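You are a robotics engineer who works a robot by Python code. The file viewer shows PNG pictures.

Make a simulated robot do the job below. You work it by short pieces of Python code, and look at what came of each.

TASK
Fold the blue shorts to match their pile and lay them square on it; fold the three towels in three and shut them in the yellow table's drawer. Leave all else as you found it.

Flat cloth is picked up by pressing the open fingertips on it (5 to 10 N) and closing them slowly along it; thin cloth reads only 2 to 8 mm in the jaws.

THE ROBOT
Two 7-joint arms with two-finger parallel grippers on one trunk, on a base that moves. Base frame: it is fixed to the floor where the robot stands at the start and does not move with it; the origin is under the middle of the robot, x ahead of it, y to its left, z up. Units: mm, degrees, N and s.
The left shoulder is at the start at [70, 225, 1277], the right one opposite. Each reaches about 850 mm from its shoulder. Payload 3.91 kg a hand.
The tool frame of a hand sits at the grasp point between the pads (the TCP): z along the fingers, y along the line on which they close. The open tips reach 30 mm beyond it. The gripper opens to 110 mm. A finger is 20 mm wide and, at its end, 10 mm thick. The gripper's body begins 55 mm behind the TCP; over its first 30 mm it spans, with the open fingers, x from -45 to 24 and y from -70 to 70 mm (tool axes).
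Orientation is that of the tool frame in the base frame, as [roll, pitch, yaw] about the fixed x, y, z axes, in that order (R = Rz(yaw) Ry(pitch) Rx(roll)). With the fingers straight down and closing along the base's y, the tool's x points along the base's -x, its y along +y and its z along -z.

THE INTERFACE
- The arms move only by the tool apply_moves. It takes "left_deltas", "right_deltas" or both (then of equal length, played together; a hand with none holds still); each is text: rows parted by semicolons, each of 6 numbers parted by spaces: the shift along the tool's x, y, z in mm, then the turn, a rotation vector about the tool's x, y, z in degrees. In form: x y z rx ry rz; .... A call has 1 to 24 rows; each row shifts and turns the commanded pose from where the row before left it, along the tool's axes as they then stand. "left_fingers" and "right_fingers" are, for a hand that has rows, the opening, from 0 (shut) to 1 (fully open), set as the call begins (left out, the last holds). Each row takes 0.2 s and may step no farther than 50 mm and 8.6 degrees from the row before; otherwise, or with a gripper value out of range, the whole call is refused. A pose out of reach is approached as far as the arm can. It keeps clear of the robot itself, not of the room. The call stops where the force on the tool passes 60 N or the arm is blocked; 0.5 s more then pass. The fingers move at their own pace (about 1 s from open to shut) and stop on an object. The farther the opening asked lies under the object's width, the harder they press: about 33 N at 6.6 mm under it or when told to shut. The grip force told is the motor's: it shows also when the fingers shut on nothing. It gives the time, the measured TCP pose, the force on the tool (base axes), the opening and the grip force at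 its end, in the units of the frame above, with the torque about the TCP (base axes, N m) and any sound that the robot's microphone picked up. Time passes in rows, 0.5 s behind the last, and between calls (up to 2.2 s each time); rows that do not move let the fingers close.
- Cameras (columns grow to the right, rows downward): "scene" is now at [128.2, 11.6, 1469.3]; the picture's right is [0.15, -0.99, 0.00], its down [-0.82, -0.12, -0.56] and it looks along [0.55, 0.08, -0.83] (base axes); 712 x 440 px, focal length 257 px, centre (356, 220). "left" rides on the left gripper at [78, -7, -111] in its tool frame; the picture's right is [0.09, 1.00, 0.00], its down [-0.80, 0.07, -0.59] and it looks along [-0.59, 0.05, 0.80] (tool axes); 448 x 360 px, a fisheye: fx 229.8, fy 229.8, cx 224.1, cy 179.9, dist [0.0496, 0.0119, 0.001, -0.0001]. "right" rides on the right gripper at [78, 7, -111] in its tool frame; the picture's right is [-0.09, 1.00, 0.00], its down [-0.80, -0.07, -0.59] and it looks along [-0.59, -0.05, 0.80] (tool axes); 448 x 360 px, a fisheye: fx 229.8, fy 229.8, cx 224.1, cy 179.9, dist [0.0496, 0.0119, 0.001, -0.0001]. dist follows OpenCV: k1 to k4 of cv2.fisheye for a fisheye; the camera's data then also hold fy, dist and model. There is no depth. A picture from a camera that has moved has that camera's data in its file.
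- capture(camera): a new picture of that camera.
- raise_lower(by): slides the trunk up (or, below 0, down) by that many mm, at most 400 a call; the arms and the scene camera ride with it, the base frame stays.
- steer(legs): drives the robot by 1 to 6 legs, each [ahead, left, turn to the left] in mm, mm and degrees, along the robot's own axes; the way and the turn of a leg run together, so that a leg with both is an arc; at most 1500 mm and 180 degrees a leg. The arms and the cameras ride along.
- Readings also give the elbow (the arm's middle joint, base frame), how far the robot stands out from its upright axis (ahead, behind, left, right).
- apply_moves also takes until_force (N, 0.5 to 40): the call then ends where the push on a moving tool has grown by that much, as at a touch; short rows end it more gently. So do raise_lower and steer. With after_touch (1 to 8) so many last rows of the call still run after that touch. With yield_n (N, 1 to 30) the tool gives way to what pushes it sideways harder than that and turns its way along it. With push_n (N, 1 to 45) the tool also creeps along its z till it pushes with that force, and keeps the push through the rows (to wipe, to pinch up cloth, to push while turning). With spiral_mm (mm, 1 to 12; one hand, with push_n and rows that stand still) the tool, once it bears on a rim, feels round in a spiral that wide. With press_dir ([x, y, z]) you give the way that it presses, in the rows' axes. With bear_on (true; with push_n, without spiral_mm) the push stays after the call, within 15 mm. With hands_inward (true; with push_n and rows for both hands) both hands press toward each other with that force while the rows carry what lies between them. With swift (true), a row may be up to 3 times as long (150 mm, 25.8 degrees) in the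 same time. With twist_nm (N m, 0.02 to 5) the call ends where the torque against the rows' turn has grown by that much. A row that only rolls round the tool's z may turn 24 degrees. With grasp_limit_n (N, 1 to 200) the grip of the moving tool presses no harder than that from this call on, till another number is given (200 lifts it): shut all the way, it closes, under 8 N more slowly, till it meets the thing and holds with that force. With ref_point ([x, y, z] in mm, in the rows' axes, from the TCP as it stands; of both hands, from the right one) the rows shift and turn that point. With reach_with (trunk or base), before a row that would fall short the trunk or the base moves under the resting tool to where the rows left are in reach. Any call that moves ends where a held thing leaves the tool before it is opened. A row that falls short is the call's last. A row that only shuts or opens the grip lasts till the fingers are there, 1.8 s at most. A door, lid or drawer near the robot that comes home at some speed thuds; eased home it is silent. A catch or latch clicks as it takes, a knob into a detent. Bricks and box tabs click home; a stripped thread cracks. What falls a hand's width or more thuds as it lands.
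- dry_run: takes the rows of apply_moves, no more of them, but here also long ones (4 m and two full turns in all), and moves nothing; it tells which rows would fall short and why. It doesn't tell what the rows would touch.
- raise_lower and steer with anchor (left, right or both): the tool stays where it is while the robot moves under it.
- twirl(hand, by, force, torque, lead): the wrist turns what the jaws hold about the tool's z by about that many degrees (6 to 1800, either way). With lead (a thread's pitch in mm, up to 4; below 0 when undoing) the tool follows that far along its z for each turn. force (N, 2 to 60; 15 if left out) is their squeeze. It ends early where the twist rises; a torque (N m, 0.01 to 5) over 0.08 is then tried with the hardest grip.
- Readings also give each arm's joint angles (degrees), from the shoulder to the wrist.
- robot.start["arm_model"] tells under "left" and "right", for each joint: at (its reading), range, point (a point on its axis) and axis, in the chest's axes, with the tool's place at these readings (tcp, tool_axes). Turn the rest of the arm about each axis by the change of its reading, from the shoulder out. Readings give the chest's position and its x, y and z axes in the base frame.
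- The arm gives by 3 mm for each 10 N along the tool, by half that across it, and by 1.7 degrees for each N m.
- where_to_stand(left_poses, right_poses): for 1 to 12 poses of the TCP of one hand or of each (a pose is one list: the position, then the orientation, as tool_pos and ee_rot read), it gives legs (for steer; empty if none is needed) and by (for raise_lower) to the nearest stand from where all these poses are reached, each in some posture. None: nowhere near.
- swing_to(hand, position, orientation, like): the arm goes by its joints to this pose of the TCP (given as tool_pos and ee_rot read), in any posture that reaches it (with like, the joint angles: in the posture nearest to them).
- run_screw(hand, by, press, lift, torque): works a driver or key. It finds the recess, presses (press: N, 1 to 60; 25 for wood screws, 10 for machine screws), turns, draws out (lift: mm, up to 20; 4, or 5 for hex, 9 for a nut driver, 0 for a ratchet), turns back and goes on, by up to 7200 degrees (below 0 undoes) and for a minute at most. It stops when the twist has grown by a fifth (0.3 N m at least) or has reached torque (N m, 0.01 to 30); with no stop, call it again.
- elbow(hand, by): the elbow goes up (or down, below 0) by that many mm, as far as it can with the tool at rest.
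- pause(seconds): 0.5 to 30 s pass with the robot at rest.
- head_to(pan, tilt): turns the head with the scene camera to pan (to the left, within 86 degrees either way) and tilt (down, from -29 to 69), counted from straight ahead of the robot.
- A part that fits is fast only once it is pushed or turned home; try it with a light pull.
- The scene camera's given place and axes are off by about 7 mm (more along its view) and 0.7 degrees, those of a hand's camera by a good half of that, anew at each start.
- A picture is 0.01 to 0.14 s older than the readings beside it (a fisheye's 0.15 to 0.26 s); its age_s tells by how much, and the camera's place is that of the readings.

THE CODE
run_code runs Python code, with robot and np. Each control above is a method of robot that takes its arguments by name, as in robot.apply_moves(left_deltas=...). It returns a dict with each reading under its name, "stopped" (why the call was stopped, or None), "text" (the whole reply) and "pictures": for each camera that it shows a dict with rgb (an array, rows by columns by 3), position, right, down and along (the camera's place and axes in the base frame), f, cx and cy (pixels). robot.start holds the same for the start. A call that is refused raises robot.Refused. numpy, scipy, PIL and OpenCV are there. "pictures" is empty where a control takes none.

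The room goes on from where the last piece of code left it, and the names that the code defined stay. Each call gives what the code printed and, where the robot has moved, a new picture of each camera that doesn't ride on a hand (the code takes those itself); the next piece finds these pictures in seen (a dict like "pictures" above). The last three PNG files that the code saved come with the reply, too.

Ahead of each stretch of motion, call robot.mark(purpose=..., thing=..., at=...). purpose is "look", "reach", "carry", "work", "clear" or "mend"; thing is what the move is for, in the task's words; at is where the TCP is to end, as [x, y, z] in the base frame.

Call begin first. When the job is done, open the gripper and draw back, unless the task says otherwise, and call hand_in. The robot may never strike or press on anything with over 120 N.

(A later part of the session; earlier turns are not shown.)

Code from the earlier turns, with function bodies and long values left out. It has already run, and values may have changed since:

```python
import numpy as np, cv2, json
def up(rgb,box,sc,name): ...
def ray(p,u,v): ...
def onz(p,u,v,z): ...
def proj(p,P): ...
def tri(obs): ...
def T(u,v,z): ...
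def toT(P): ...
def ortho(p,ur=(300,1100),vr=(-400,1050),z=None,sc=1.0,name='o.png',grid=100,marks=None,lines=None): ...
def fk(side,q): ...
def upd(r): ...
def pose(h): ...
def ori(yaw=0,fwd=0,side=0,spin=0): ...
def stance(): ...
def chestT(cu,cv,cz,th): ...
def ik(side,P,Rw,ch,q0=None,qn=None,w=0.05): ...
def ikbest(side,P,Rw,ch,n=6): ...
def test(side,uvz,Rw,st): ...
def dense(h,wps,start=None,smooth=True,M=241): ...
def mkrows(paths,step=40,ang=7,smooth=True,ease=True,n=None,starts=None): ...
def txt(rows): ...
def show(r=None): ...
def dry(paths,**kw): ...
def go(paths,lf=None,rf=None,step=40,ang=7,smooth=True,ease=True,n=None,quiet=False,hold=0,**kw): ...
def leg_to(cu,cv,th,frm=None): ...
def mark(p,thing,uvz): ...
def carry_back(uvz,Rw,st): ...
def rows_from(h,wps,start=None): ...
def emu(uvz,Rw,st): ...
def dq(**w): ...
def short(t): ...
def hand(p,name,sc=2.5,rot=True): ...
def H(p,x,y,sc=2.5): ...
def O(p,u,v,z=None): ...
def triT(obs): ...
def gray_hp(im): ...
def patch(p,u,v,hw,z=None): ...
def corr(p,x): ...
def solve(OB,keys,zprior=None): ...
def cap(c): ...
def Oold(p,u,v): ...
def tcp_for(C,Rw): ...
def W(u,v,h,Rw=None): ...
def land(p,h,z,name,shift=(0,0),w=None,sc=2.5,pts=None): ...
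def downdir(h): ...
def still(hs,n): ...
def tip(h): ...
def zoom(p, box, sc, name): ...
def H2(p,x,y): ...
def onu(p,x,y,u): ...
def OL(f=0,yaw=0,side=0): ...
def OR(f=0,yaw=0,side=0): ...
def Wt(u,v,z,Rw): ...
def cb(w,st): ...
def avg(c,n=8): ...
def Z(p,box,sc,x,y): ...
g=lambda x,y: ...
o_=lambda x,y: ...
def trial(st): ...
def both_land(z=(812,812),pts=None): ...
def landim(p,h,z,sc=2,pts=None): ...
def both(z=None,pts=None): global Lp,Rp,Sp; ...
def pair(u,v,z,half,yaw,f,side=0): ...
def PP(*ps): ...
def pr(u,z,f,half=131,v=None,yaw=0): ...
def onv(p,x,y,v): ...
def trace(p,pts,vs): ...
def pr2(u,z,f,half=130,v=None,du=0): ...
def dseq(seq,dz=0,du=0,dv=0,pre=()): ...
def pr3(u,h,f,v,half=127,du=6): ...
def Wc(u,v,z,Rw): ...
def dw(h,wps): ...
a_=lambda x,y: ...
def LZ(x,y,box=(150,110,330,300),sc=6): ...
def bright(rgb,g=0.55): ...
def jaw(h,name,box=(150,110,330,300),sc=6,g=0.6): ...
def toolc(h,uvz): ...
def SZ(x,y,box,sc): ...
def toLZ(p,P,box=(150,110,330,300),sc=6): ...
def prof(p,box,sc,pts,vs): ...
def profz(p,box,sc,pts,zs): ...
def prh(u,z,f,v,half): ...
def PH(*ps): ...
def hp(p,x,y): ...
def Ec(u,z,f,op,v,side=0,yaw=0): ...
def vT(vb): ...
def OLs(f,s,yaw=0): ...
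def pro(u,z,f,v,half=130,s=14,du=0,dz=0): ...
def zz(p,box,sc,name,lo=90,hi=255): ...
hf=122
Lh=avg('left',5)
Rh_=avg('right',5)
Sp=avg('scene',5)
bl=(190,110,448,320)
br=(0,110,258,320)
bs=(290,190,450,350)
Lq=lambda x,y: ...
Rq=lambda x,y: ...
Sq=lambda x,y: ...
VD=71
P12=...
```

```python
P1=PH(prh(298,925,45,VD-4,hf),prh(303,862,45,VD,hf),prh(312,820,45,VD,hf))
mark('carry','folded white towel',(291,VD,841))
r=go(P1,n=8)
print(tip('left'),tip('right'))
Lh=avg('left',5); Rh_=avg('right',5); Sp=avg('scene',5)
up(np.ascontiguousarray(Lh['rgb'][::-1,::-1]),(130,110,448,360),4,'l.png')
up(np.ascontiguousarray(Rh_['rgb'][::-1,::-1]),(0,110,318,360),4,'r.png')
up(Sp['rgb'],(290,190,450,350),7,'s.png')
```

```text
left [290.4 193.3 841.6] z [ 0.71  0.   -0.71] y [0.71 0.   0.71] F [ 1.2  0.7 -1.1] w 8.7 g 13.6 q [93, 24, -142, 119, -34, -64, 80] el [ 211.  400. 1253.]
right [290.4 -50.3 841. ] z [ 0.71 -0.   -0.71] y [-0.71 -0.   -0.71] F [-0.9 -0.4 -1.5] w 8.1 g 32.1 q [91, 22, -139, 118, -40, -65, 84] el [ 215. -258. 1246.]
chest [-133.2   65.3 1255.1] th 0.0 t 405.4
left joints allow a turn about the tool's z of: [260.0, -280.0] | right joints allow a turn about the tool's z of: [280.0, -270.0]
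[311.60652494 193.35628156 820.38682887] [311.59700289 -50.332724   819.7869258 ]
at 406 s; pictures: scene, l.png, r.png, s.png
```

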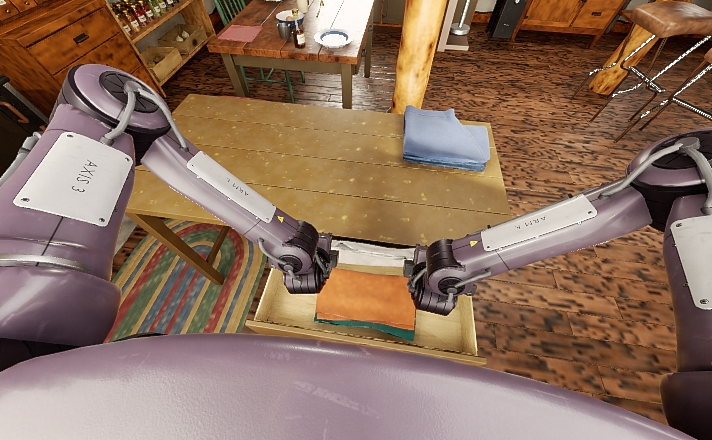

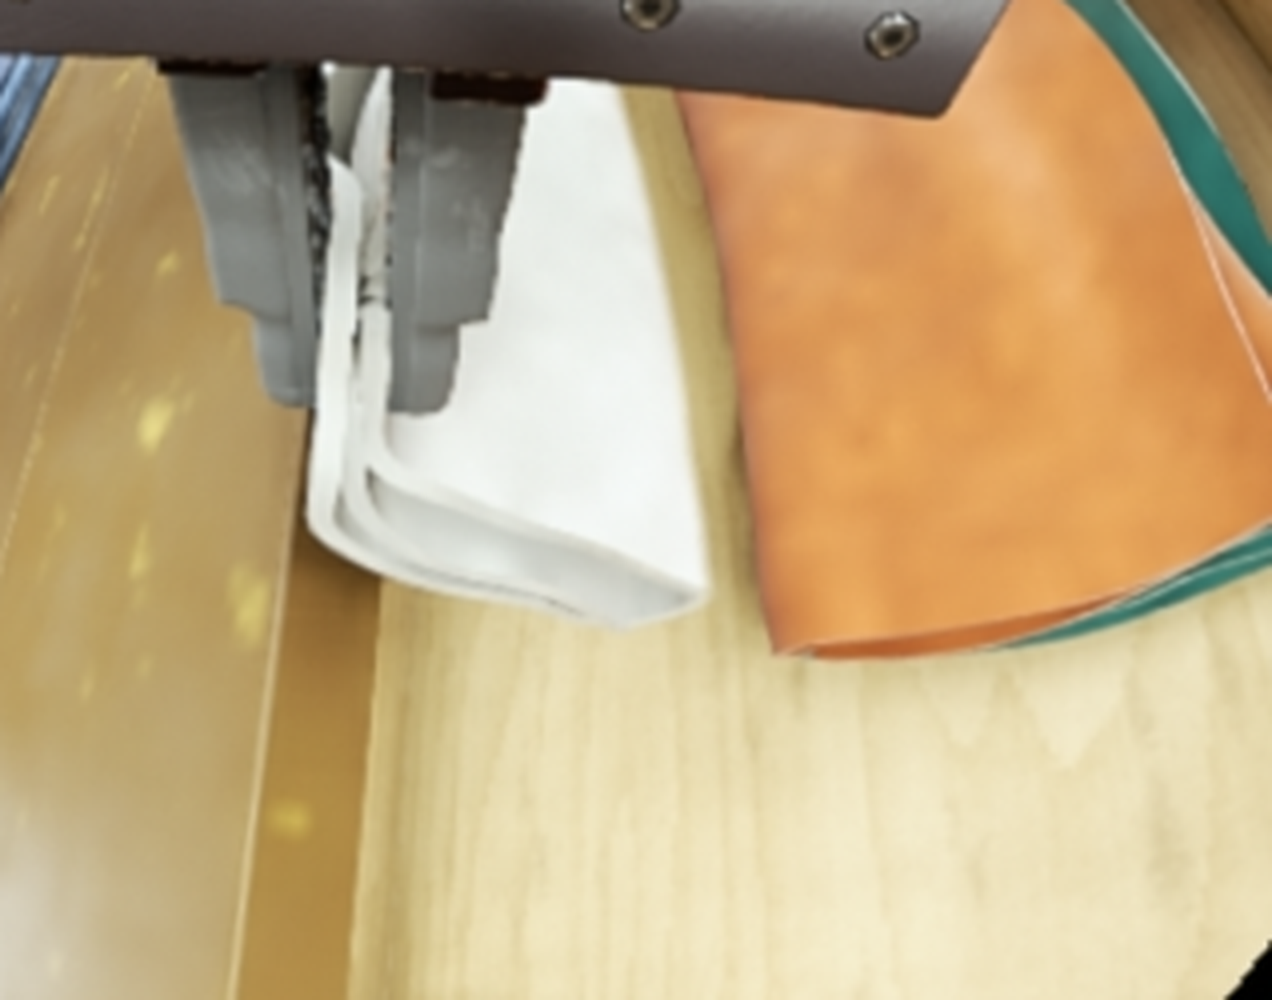

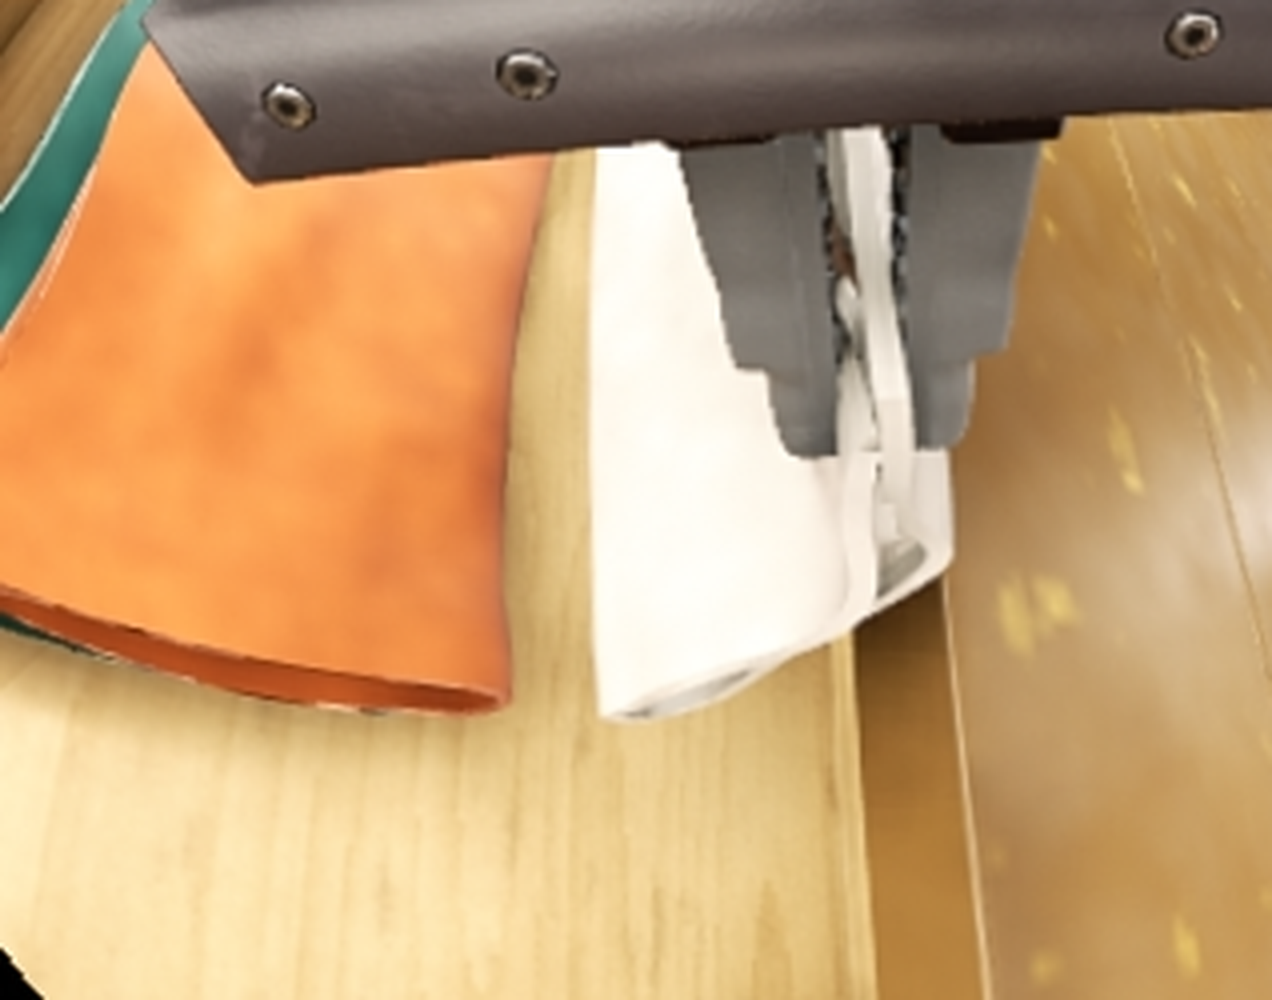

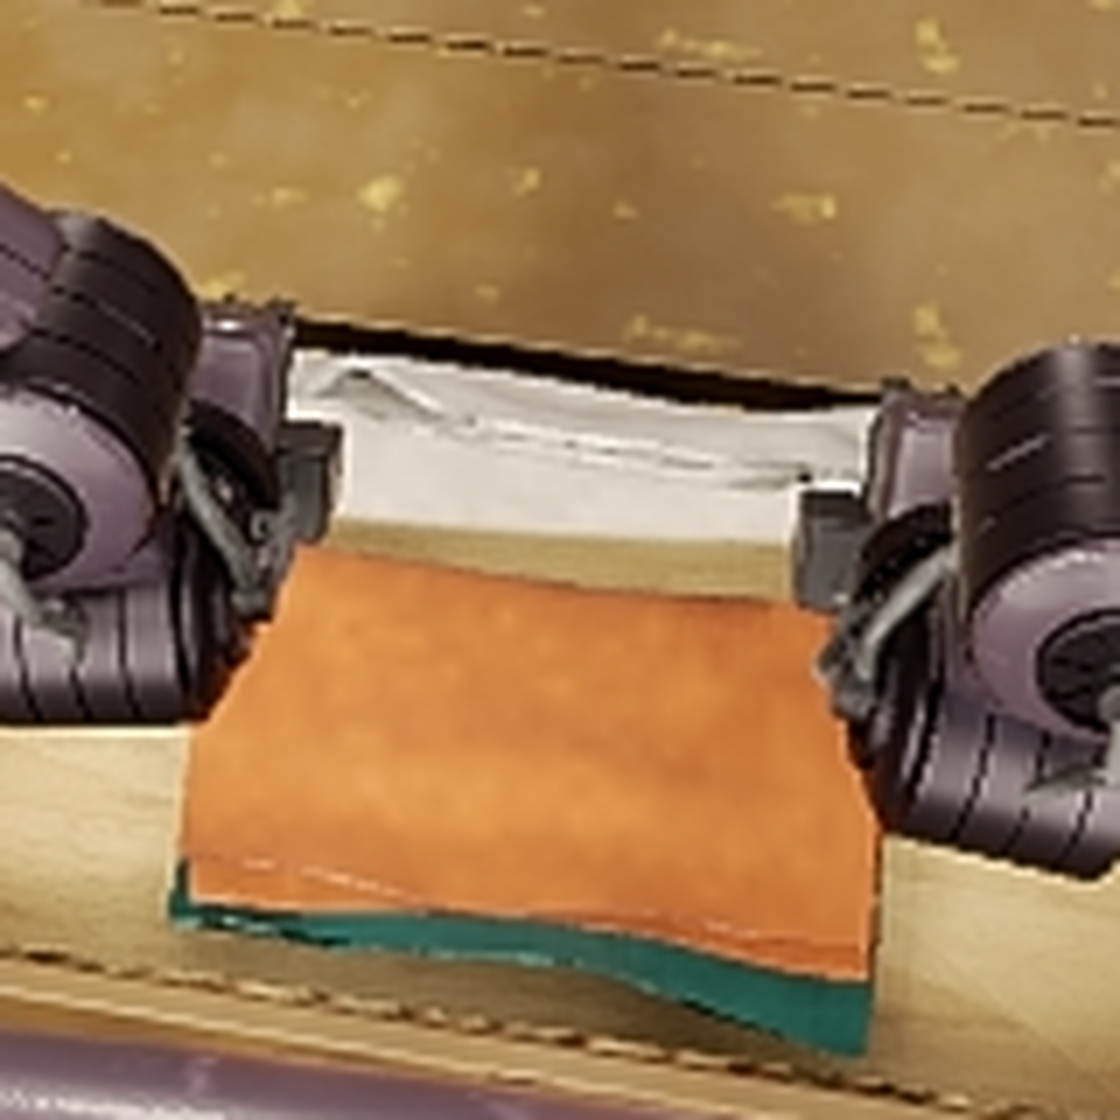

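```python
bl=(130,110,448,360); br=(0,110,318,360)
Lq=lambda x,y:(Lh,)+LZ(x,y,bl,4); Rq=lambda x,y:(Rh_,)+LZ(x,y,br,4); Sq=lambda x,y:(Sp,)+SZ(x,y,bs,7)
for z in (685,695,705):
    print(z,[toT(onz(*q,z)).round(0)[:2] for q in (Lq(708,595),Lq(670,300),Sq(345,520),Sq(560,535),Sq(785,545),Rq(590,350),Rq(603,715))])
print('orange far',[toT(onz(*q,673)).round(0)[:2] for q in (Lq(775,655),Lq(730,320),Sq(345,552),Sq(560,585),Sq(785,600),Rq(512,350),Rq(512,705))])
print(toT(Lh['position']),toT(Rh_['position']),toT(Sp['position']))
```

```text
685 [array([313., 200.]), array([316., 100.]), array([317., 174.]), array([324.,  76.]), array([335., -26.]), array([318.,  35.]), array([331., -79.])]
695 [array([309., 203.]), array([312., 107.]), array([312., 173.]), array([320.,  76.]), array([330., -24.]), array([313.,  28.]), array([326., -81.])]
705 [array([304., 206.]), array([307., 115.]), array([308., 172.]), array([315.,  76.]), array([326., -23.]), array([308.,  21.]), array([320., -83.])]
orange far [array([300., 217.]), array([301., 107.]), array([306., 173.]), array([305.,  73.]), array([313., -28.]), array([296.,  32.]), array([309., -78.])]
[205.49672517 275.39249365 915.71924058] [ 204.11130636 -125.51982165  917.26553803] [ -11.10601325   77.13828657 1448.87810772]
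at 406 s; pictures: none, as the robot has not moved
```

```python
P2=PH(prh(300,806,44,VD,hf),prh(291,793,41,VD,hf),prh(267,781,35,VD,hf),prh(238,756,23,VD,hf),prh(211,726,11,VD,hf),prh(189,698,2,VD,hf))
d=dry(P2,n=12)
if 'every row' in d['text']:
    mark('carry','folded white towel',(188,VD,728))
    r=go(P2,n=12)
print(tip('left'),tip('right'))
Lh=avg('left',5); Rh_=avg('right',5); Sp=avg('scene',5)
up(np.ascontiguousarray(Lh['rgb'][::-1,::-1]),(20,110,338,360),4,'l.png')
up(np.ascontiguousarray(Rh_['rgb'][::-1,::-1]),(110,110,428,360),4,'r.png')
up(Sp['rgb'],(290,200,450,360),7,'s.png')
```

```text
dry 12 every row is in reach
left [188.6 192.4 727. ] z [ 0.03 -0.   -1.  ] y [ 1.   -0.    0.03] F [ 1.5  0.4 -0.1] w 8.7 g 13.1 q [70, 32, -122, 103, -50, -28, 66] el [ 176.  434. 1155.]
right [188.4 -50.4 728.1] z [ 0.04  0.   -1.  ] y [-1.    0.   -0.04] F [0.6 0.2 1. ] w 8.1 g 32.0 q [70, 30, -121, 103, -51, -28, 69] el [ 180. -294. 1154.]
chest [-133.4   65.4 1255.9] th 0.0 t 409.9
left joints allow a turn about the tool's z of: [250.0, -120.0] | right joints allow a turn about the tool's z of: [310.0, -250.0]
[189.60687621 192.24842276 697.01845785] [189.45907812 -50.33971203 698.12019385]
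at 410 s; pictures: scene, l.png, r.png, s.png
```

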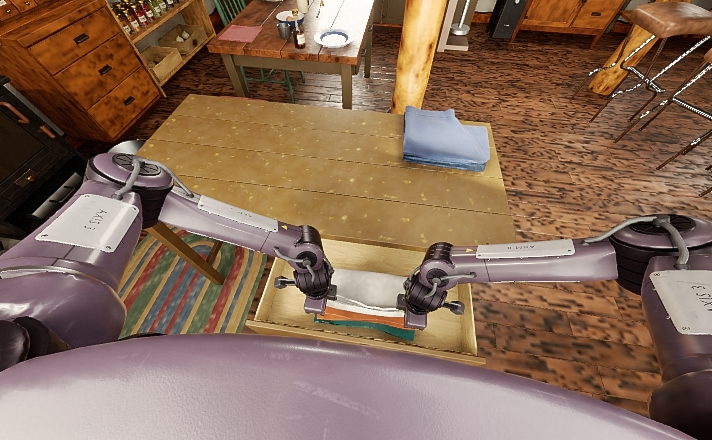

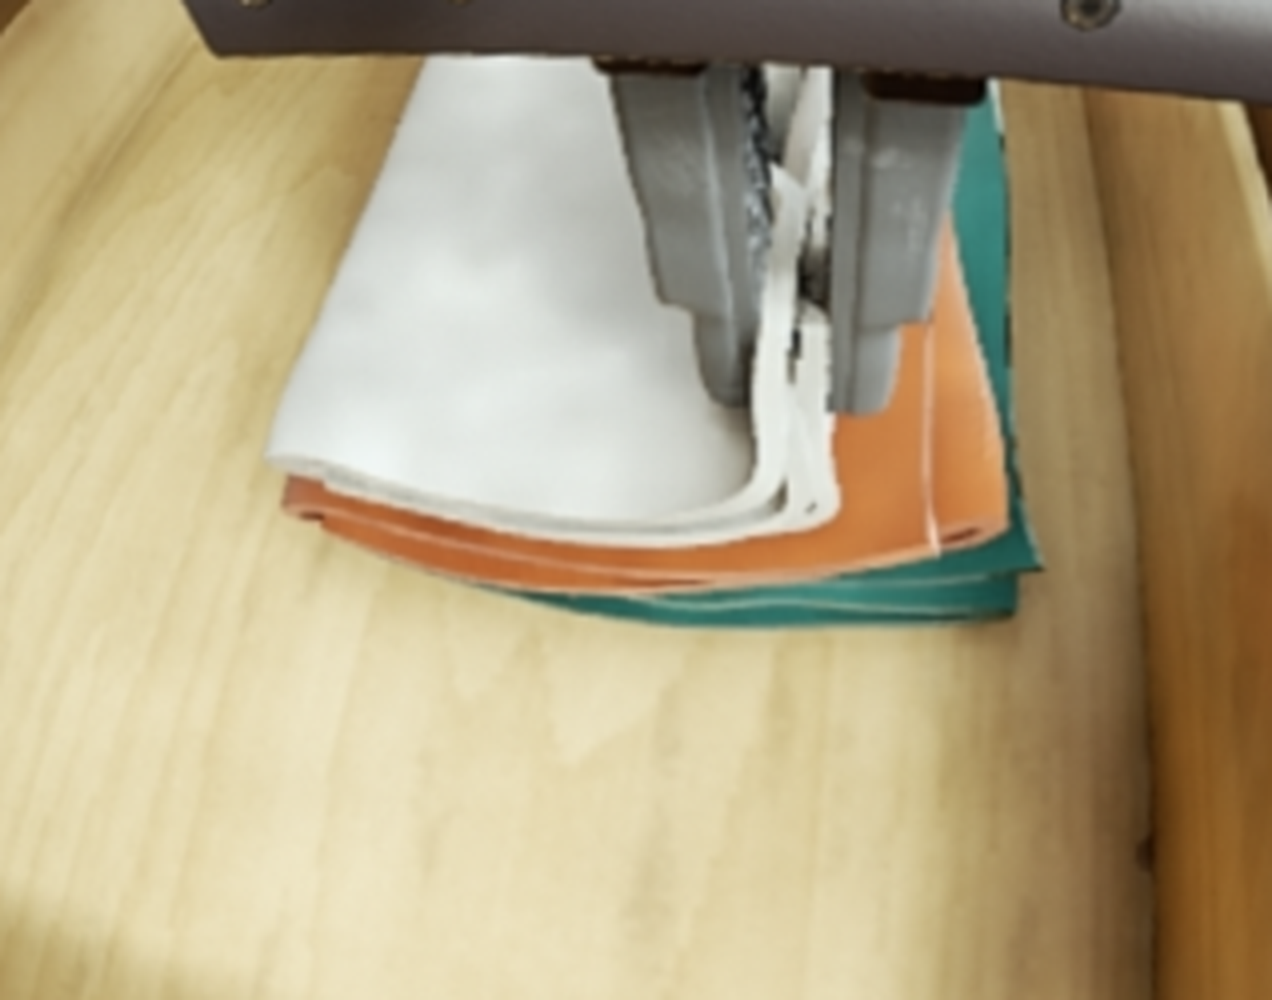

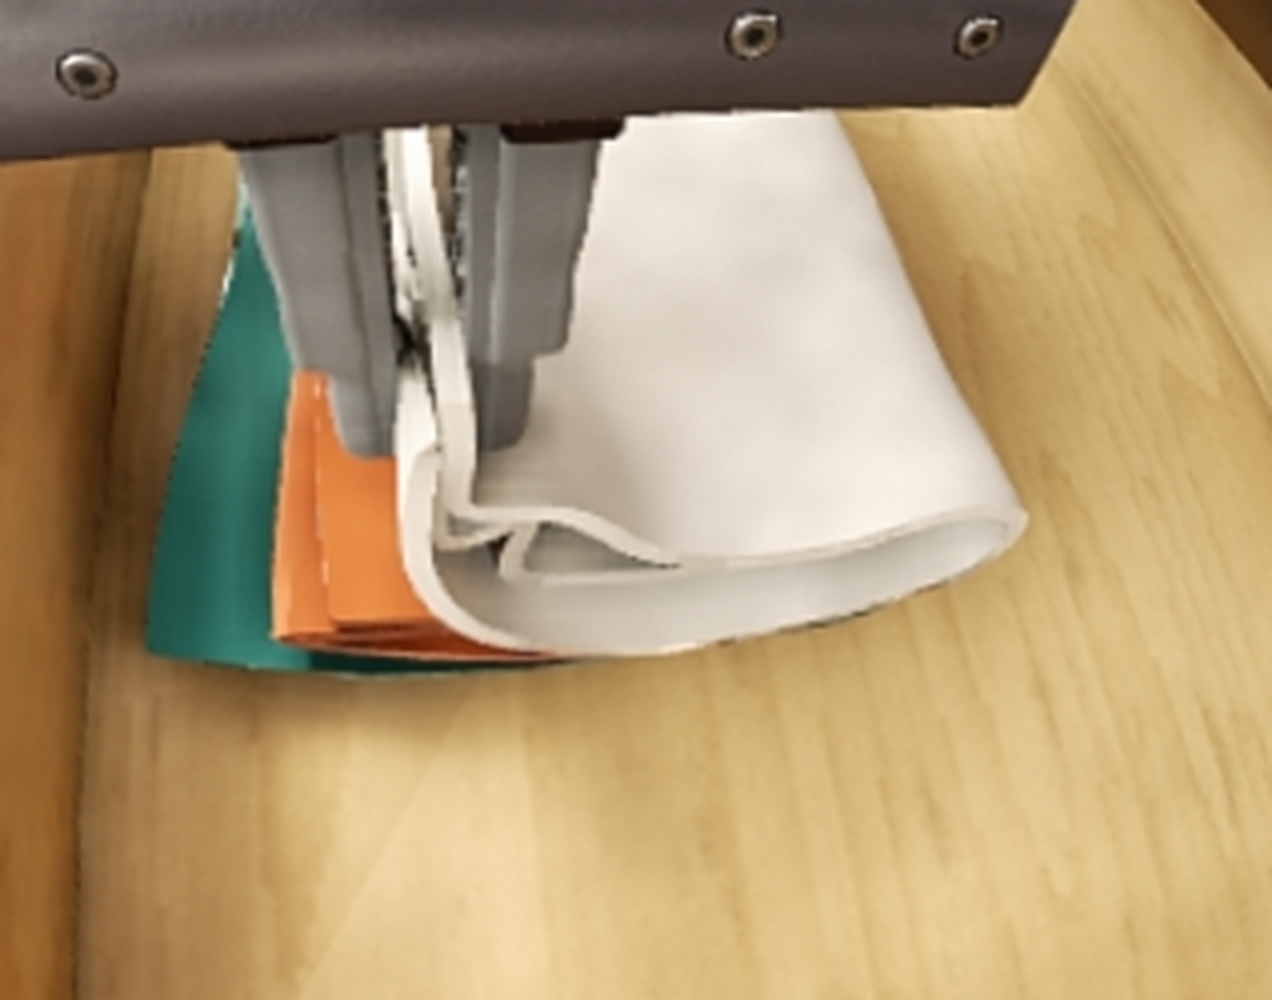

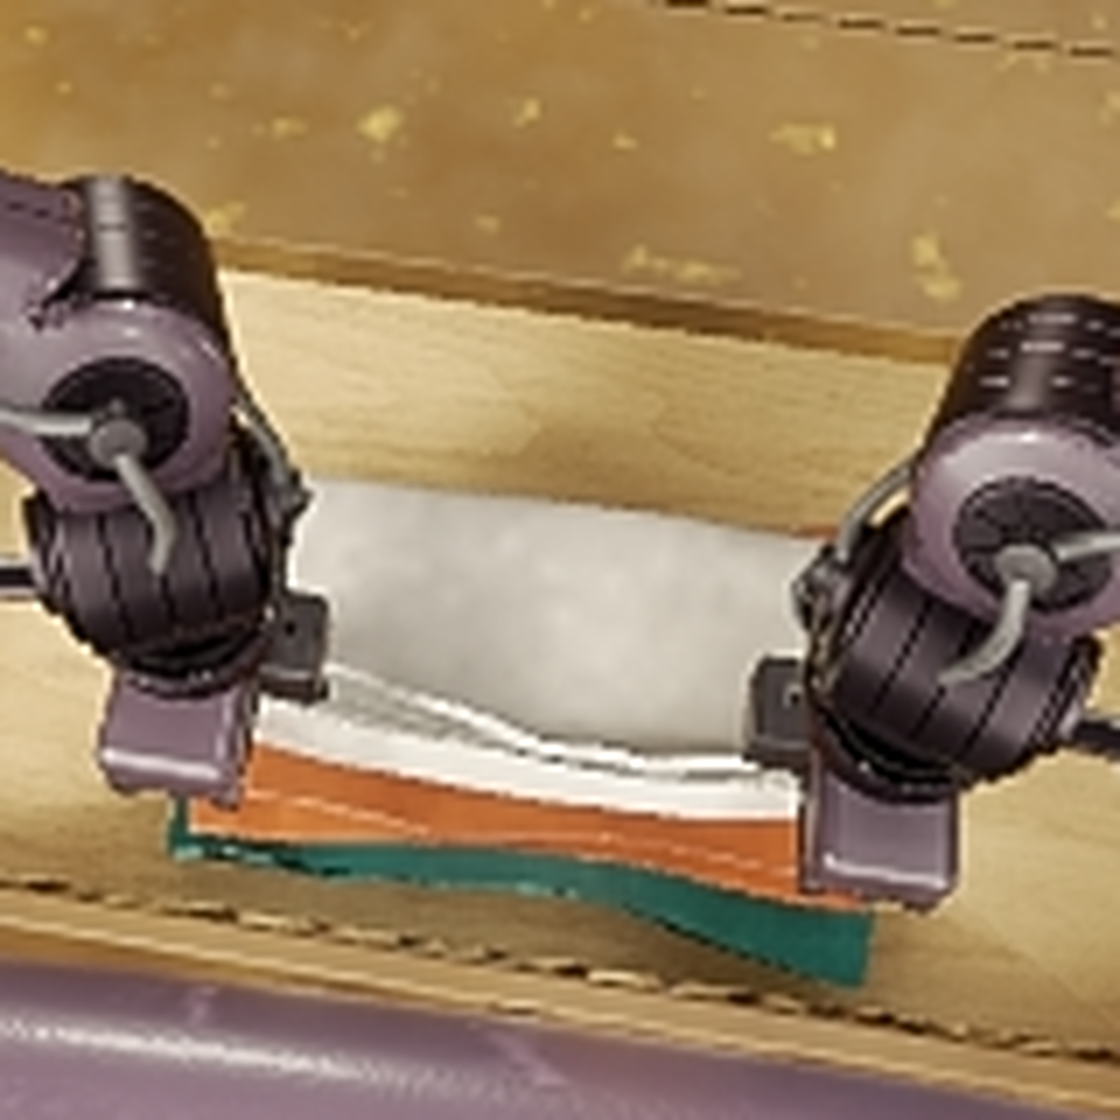

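```python
P3=PH(prh(179,699,1,VD,hf),prh(164,702,-2,VD,hf),prh(162,722,-2,VD,hf))
d=dry(P3,n=7)
if 'every row' in d['text']:
    mark('clear','folded white towel',(163,VD,752))
    r=go(P3,lf=32/110,rf=32/110,n=7)
print(tip('left'),tip('right'))
Lh=avg('left',5); Rh_=avg('right',5); Sp=avg('scene',5)
up(np.ascontiguousarray(Lh['rgb'][::-1,::-1]),(20,110,338,360),4,'l.png')
up(np.ascontiguousarray(Rh_['rgb'][::-1,::-1]),(110,110,428,360),4,'r.png')
up(Sp['rgb'],(290,200,450,360),7,'s.png')
```

```text
dry 7 every row is in reach
left [162.4 193.  752.4] z [-0.03 -0.   -1.  ] y [ 1.   -0.   -0.03] F [ 1.1  1.7 -1. ] w 31.7 g 0.1 q [72, 34, -121, 109, -55, -25, 71] el [ 175.  442. 1167.]
right [163.3 -51.7 751.2] z [-0.04 -0.   -1.  ] y [-1.   -0.    0.04] F [-0.3  0.3  0.2] w 32.0 g 0.0 q [72, 31, -120, 108, -56, -25, 73] el [ 180. -301. 1163.]
chest [-133.5   65.4 1255.6] th 0.0 t 411.8
left joints allow a turn about the tool's z of: [250.0, -110.0] | right joints allow a turn about the tool's z of: [110.0, -260.0]
[161.42420931 192.99844226 722.41653919] [162.167456   -51.70579665 721.22019385]
at 412 s; pictures: scene, l.png, r.png, s.png
```

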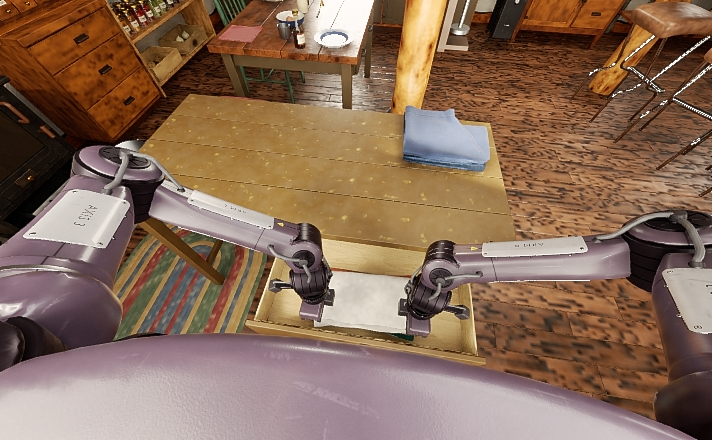

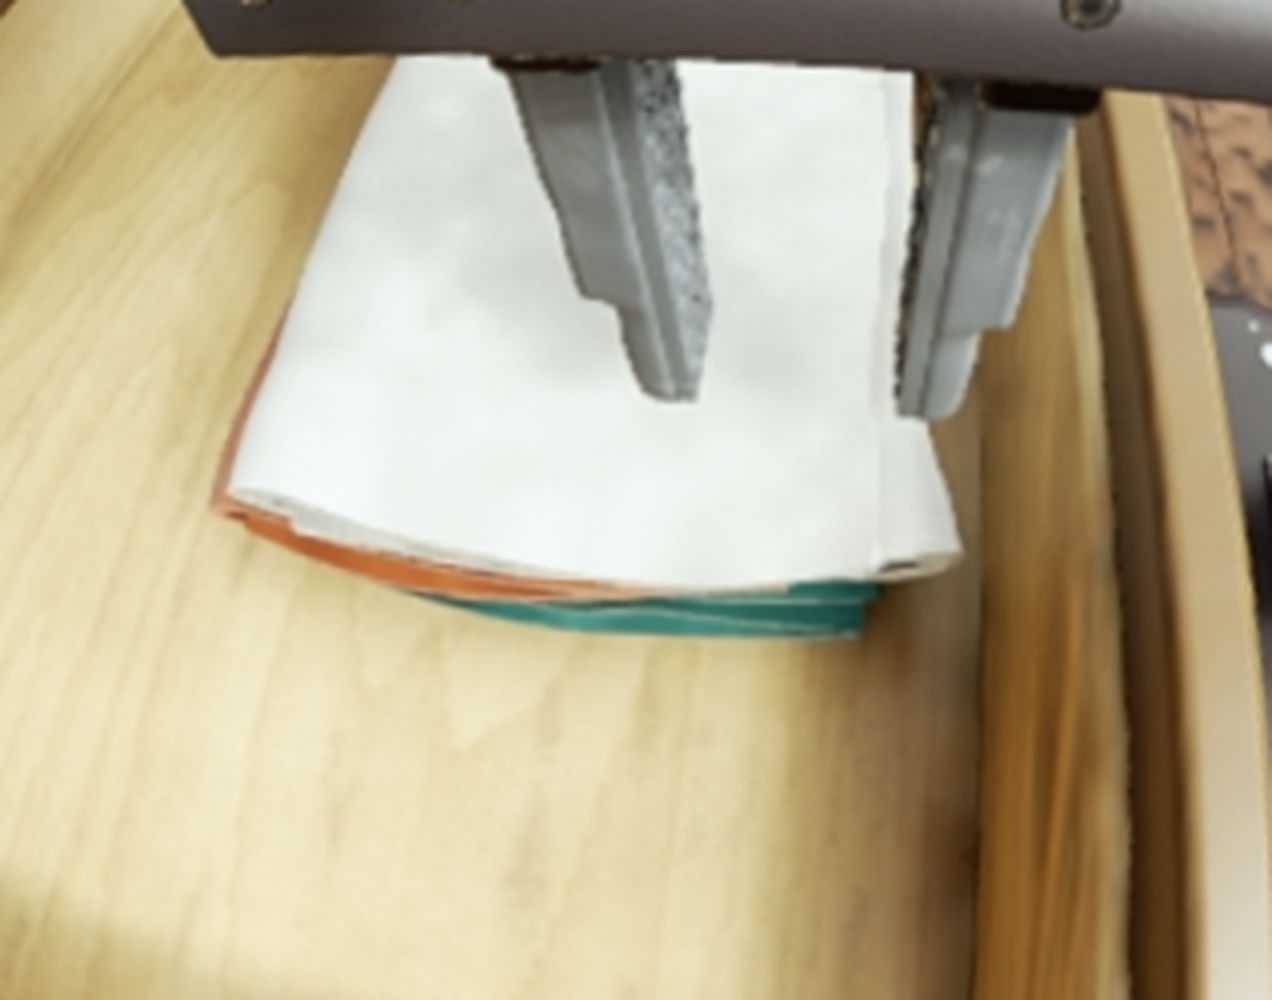

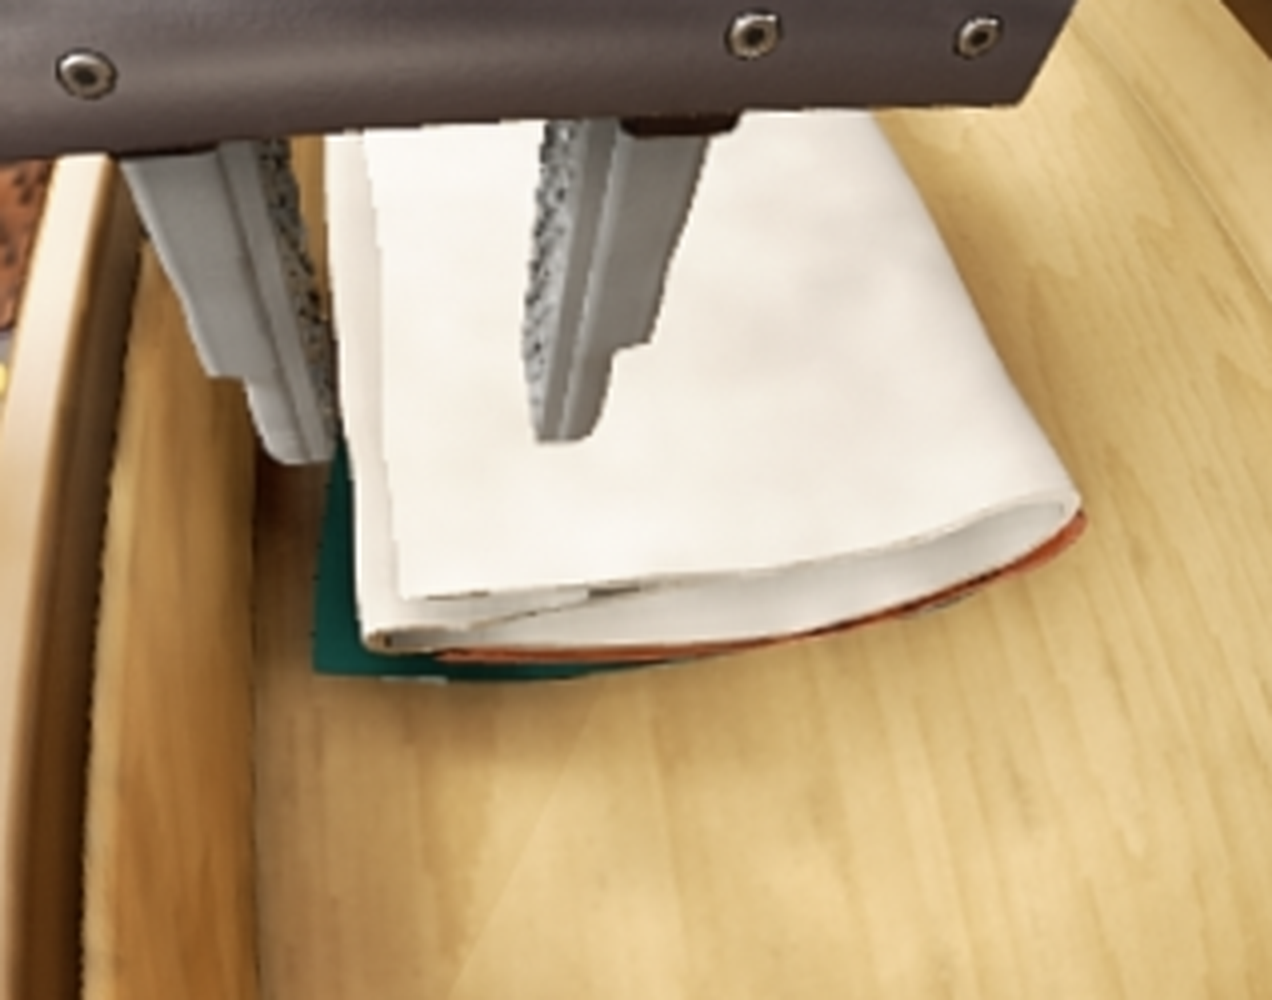

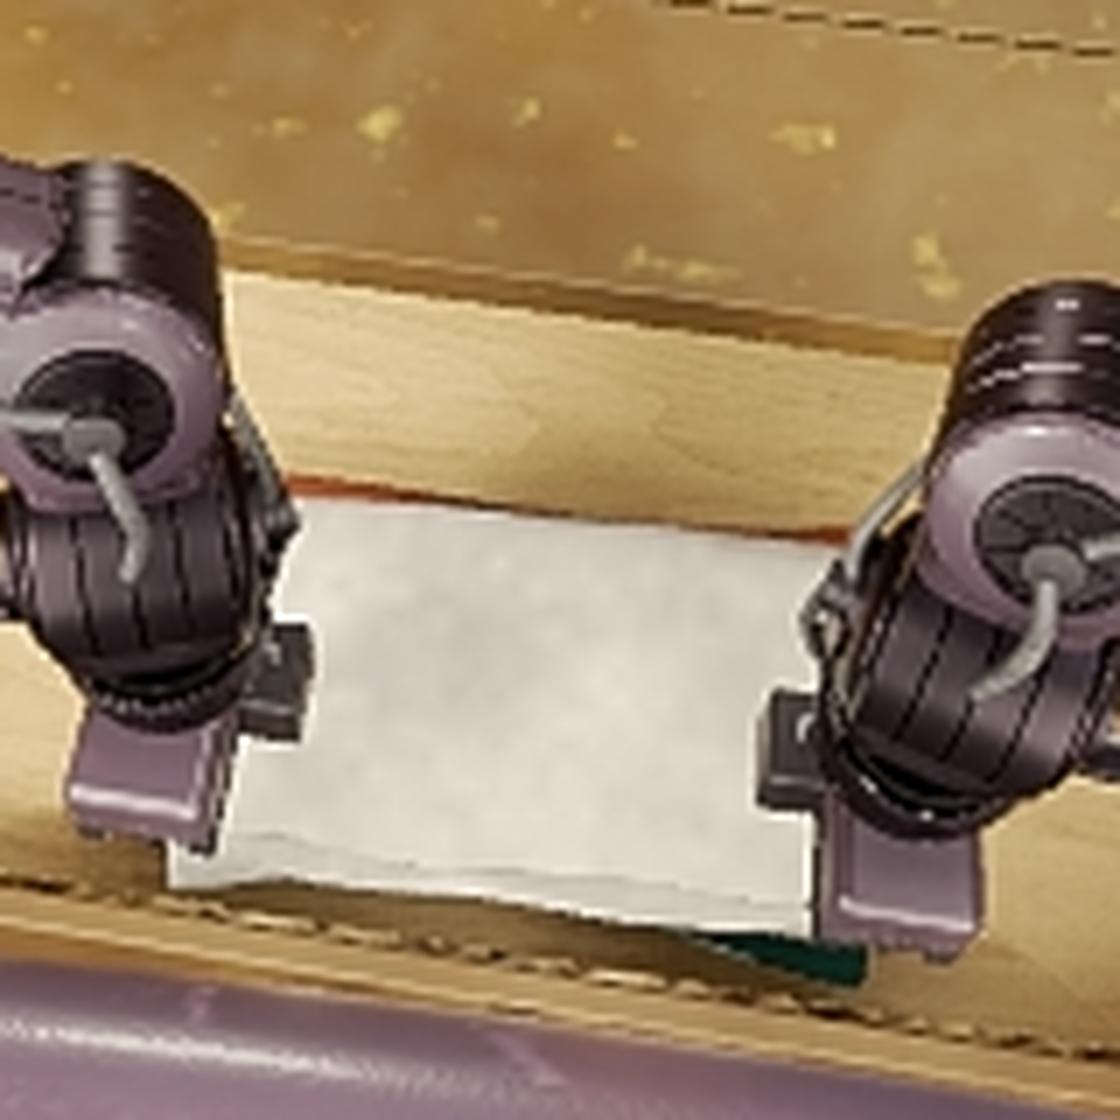

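```python
VP=-55
APP={'left':[Wt(163,197,765,OL(0)),Wt(160,215,815,OL(5)),Wt(152,240,845,OL(9)),Wt(146,258,858,OL(12)),Wt(144,264,862,OL(13))],
     'right':[Wt(158,-53,768,OR(3)),Wt(105,VP,792,OR(18)),Wt(58,VP,768,OR(35)),Wt(48,VP,722,OR(47)),Wt(68,VP,700,OR(52))]}
d=dry(APP,step=30)
ALL={'right':APP['right']+[Wt(200,VP,699,OR(64)),Wt(300,VP,698,OR(73)),Wt(378,VP,698,OR(75))]}
d=dry(ALL,step=45,ang=8)
```

```text
dry 10 every row is in reach
dry 15 right hand would fall short: row 12, 13, 14, 15 (row 12: joint 3, 5 at its end (1 is at the shoulder); short by 9.0 mm and 1.0 degrees; another posture of the arm reaches the last pose; with reach_with the robot looks for a place from which the rows are in reach)
at 412 s; pictures: scene
```

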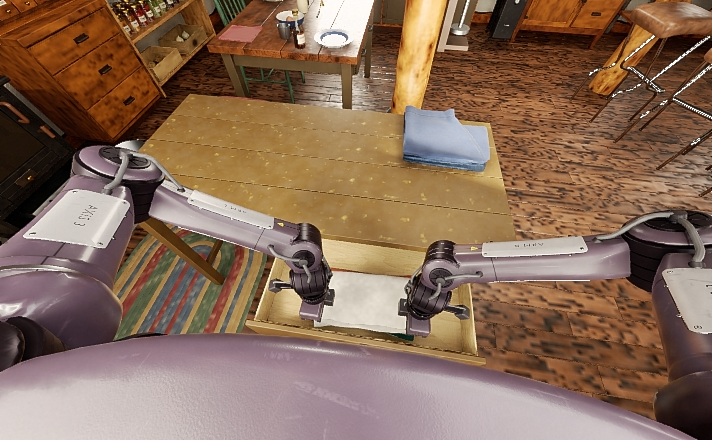

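```python
import io,contextlib
def dq(paths,**kw):
    with contextlib.redirect_stdout(io.StringIO()):
        d=dry(paths,**kw)
    return d['text']
for vp in (-55,-110,0):
  for fe,yw in ((75,0),(66,0),(70,15),(70,-15),(75,25)):
    Pp={'right':[Wt(158,-53,768,OR(3)),Wt(105,vp,792,OR(18,yw*.3)),Wt(58,vp,768,OR(35,yw*.6)),Wt(48,vp,722,OR(47,yw*.9)),Wt(68,vp,700,OR(52,yw)),Wt(200,vp,699,OR(52+(fe-52)*.5,yw)),Wt(300,vp,698,OR(52+(fe-52)*.9,yw)),Wt(378,vp,698,OR(fe,yw))]}
    print(vp,fe,yw,dq(Pp,step=35,ang=7)[:150])
```

```text
-55 75 0 right hand would fall short: row 15, 16, 17, 18, 19 (row 15: joint 3, 5 at its end (1 is at the shoulder); short by 5.0 mm and 0.0 degrees; another po
-55 66 0 right hand would fall short: row 15, 16, 17, 18, 19 (row 15: joint 3, 5 at its end (1 is at the shoulder); short by 32.0 mm and 2.0 degrees; another p
-55 70 15 right hand would fall short: row 11, 12, 13, 14, 15, 16, 17, 18, 19 (row 11: joint 3, 5, 6 at its end (1 is at the shoulder); short by 18.0 mm and 1.0
-55 70 -15 right hand would fall short: row 5, 6, 7, 8, 9 (row 5: the arm would meet the robot's body; short by 11.0 mm and 3.0 degrees; another posture of the a
-55 75 25 right hand would fall short: row 10, 11, 12, 13, 14, 15, 16, 17, 18, 19, 20 (row 10: joint 3, 5 at its end (1 is at the shoulder); short by 32.0 mm an
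-110 75 0 right hand would fall short: row 5 (row 5: the arm can't take that pose from this posture; short by 3.0 mm and 1.0 degrees; another posture of the arm
-110 66 0 right hand would fall short: row 5 (row 5: the arm can't take that pose from this posture; short by 3.0 mm and 1.0 degrees; another posture of the arm
-110 70 15 right hand would fall short: row 5 (row 5: joint 3 at its end (1 is at the shoulder); short by 6.0 mm and 2.0 degrees; another posture of the arm reac
-110 70 -15 right hand would fall short: row 18, 19 (row 18: joint 3 at its end (1 is at the shoulder); short by 12.0 mm and 1.0 degrees; another posture of the a
-110 75 25 every row is in reach
0 75 0 right hand would fall short: row 5, 6, 7, 8, 9 (row 5: the arm would meet the robot's body; short by 12.0 mm and 3.0 degrees; another posture of the a
0 66 0 right hand would fall short: row 5, 6, 7, 8, 9 (row 5: the arm would meet the robot's body; short by 12.0 mm and 3.0 degrees; another posture of the a
0 70 15 right hand would fall short: row 5, 6, 7, 8 (row 5: the arm would meet the robot's body; short by 11.0 mm and 3.0 degrees; another posture of the arm 
0 70 -15 right hand would fall short: row 5, 6, 7, 8, 9 (row 5: the arm would meet the robot's body; short by 15.0 mm and 4.0 degrees; another posture of the a
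0 75 25 right hand would fall short: row 5, 6, 7, 8, 11, 12, 13, 14, 15, 16, 17, 18, 19, 20 (row 5: the arm would meet the robot's body; short by 3.0 mm and 1
at 412 s; pictures: scene
```

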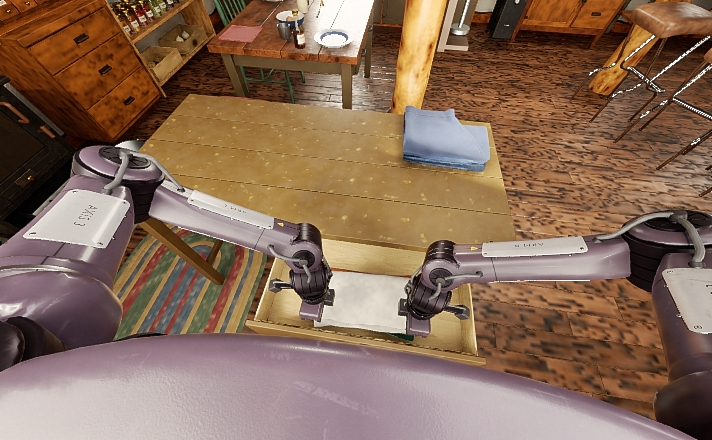

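```python
UP={'left':[Wt(163,197,768,OL(1)),Wt(160,218,820,OL(7)),Wt(154,245,850,OL(12))],
    'right':[Wt(161,-56,768,OR(3)),Wt(146,-95,805,OR(20)),Wt(122,-147,815,OR(38))]}
d=dry(UP,step=30)
if 'every row' in d['text']:
    mark('clear','folded white towel',(104,-147,839))
    r=go(UP,step=30)
Sp=avg('scene',5); up(Sp['rgb'],(270,220,490,360),6,'s.png')
both()
```

```text
dry 8 right hand would fall short: row 6 (row 6: joint 3 at its end (1 is at the shoulder); short by 5.0 mm and 2.0 degrees; another posture of the arm reaches the last pose; with reach_with the robot looks for a place from which the rows are in reach)
at 412 s; pictures: scene, s.png, h.png
```

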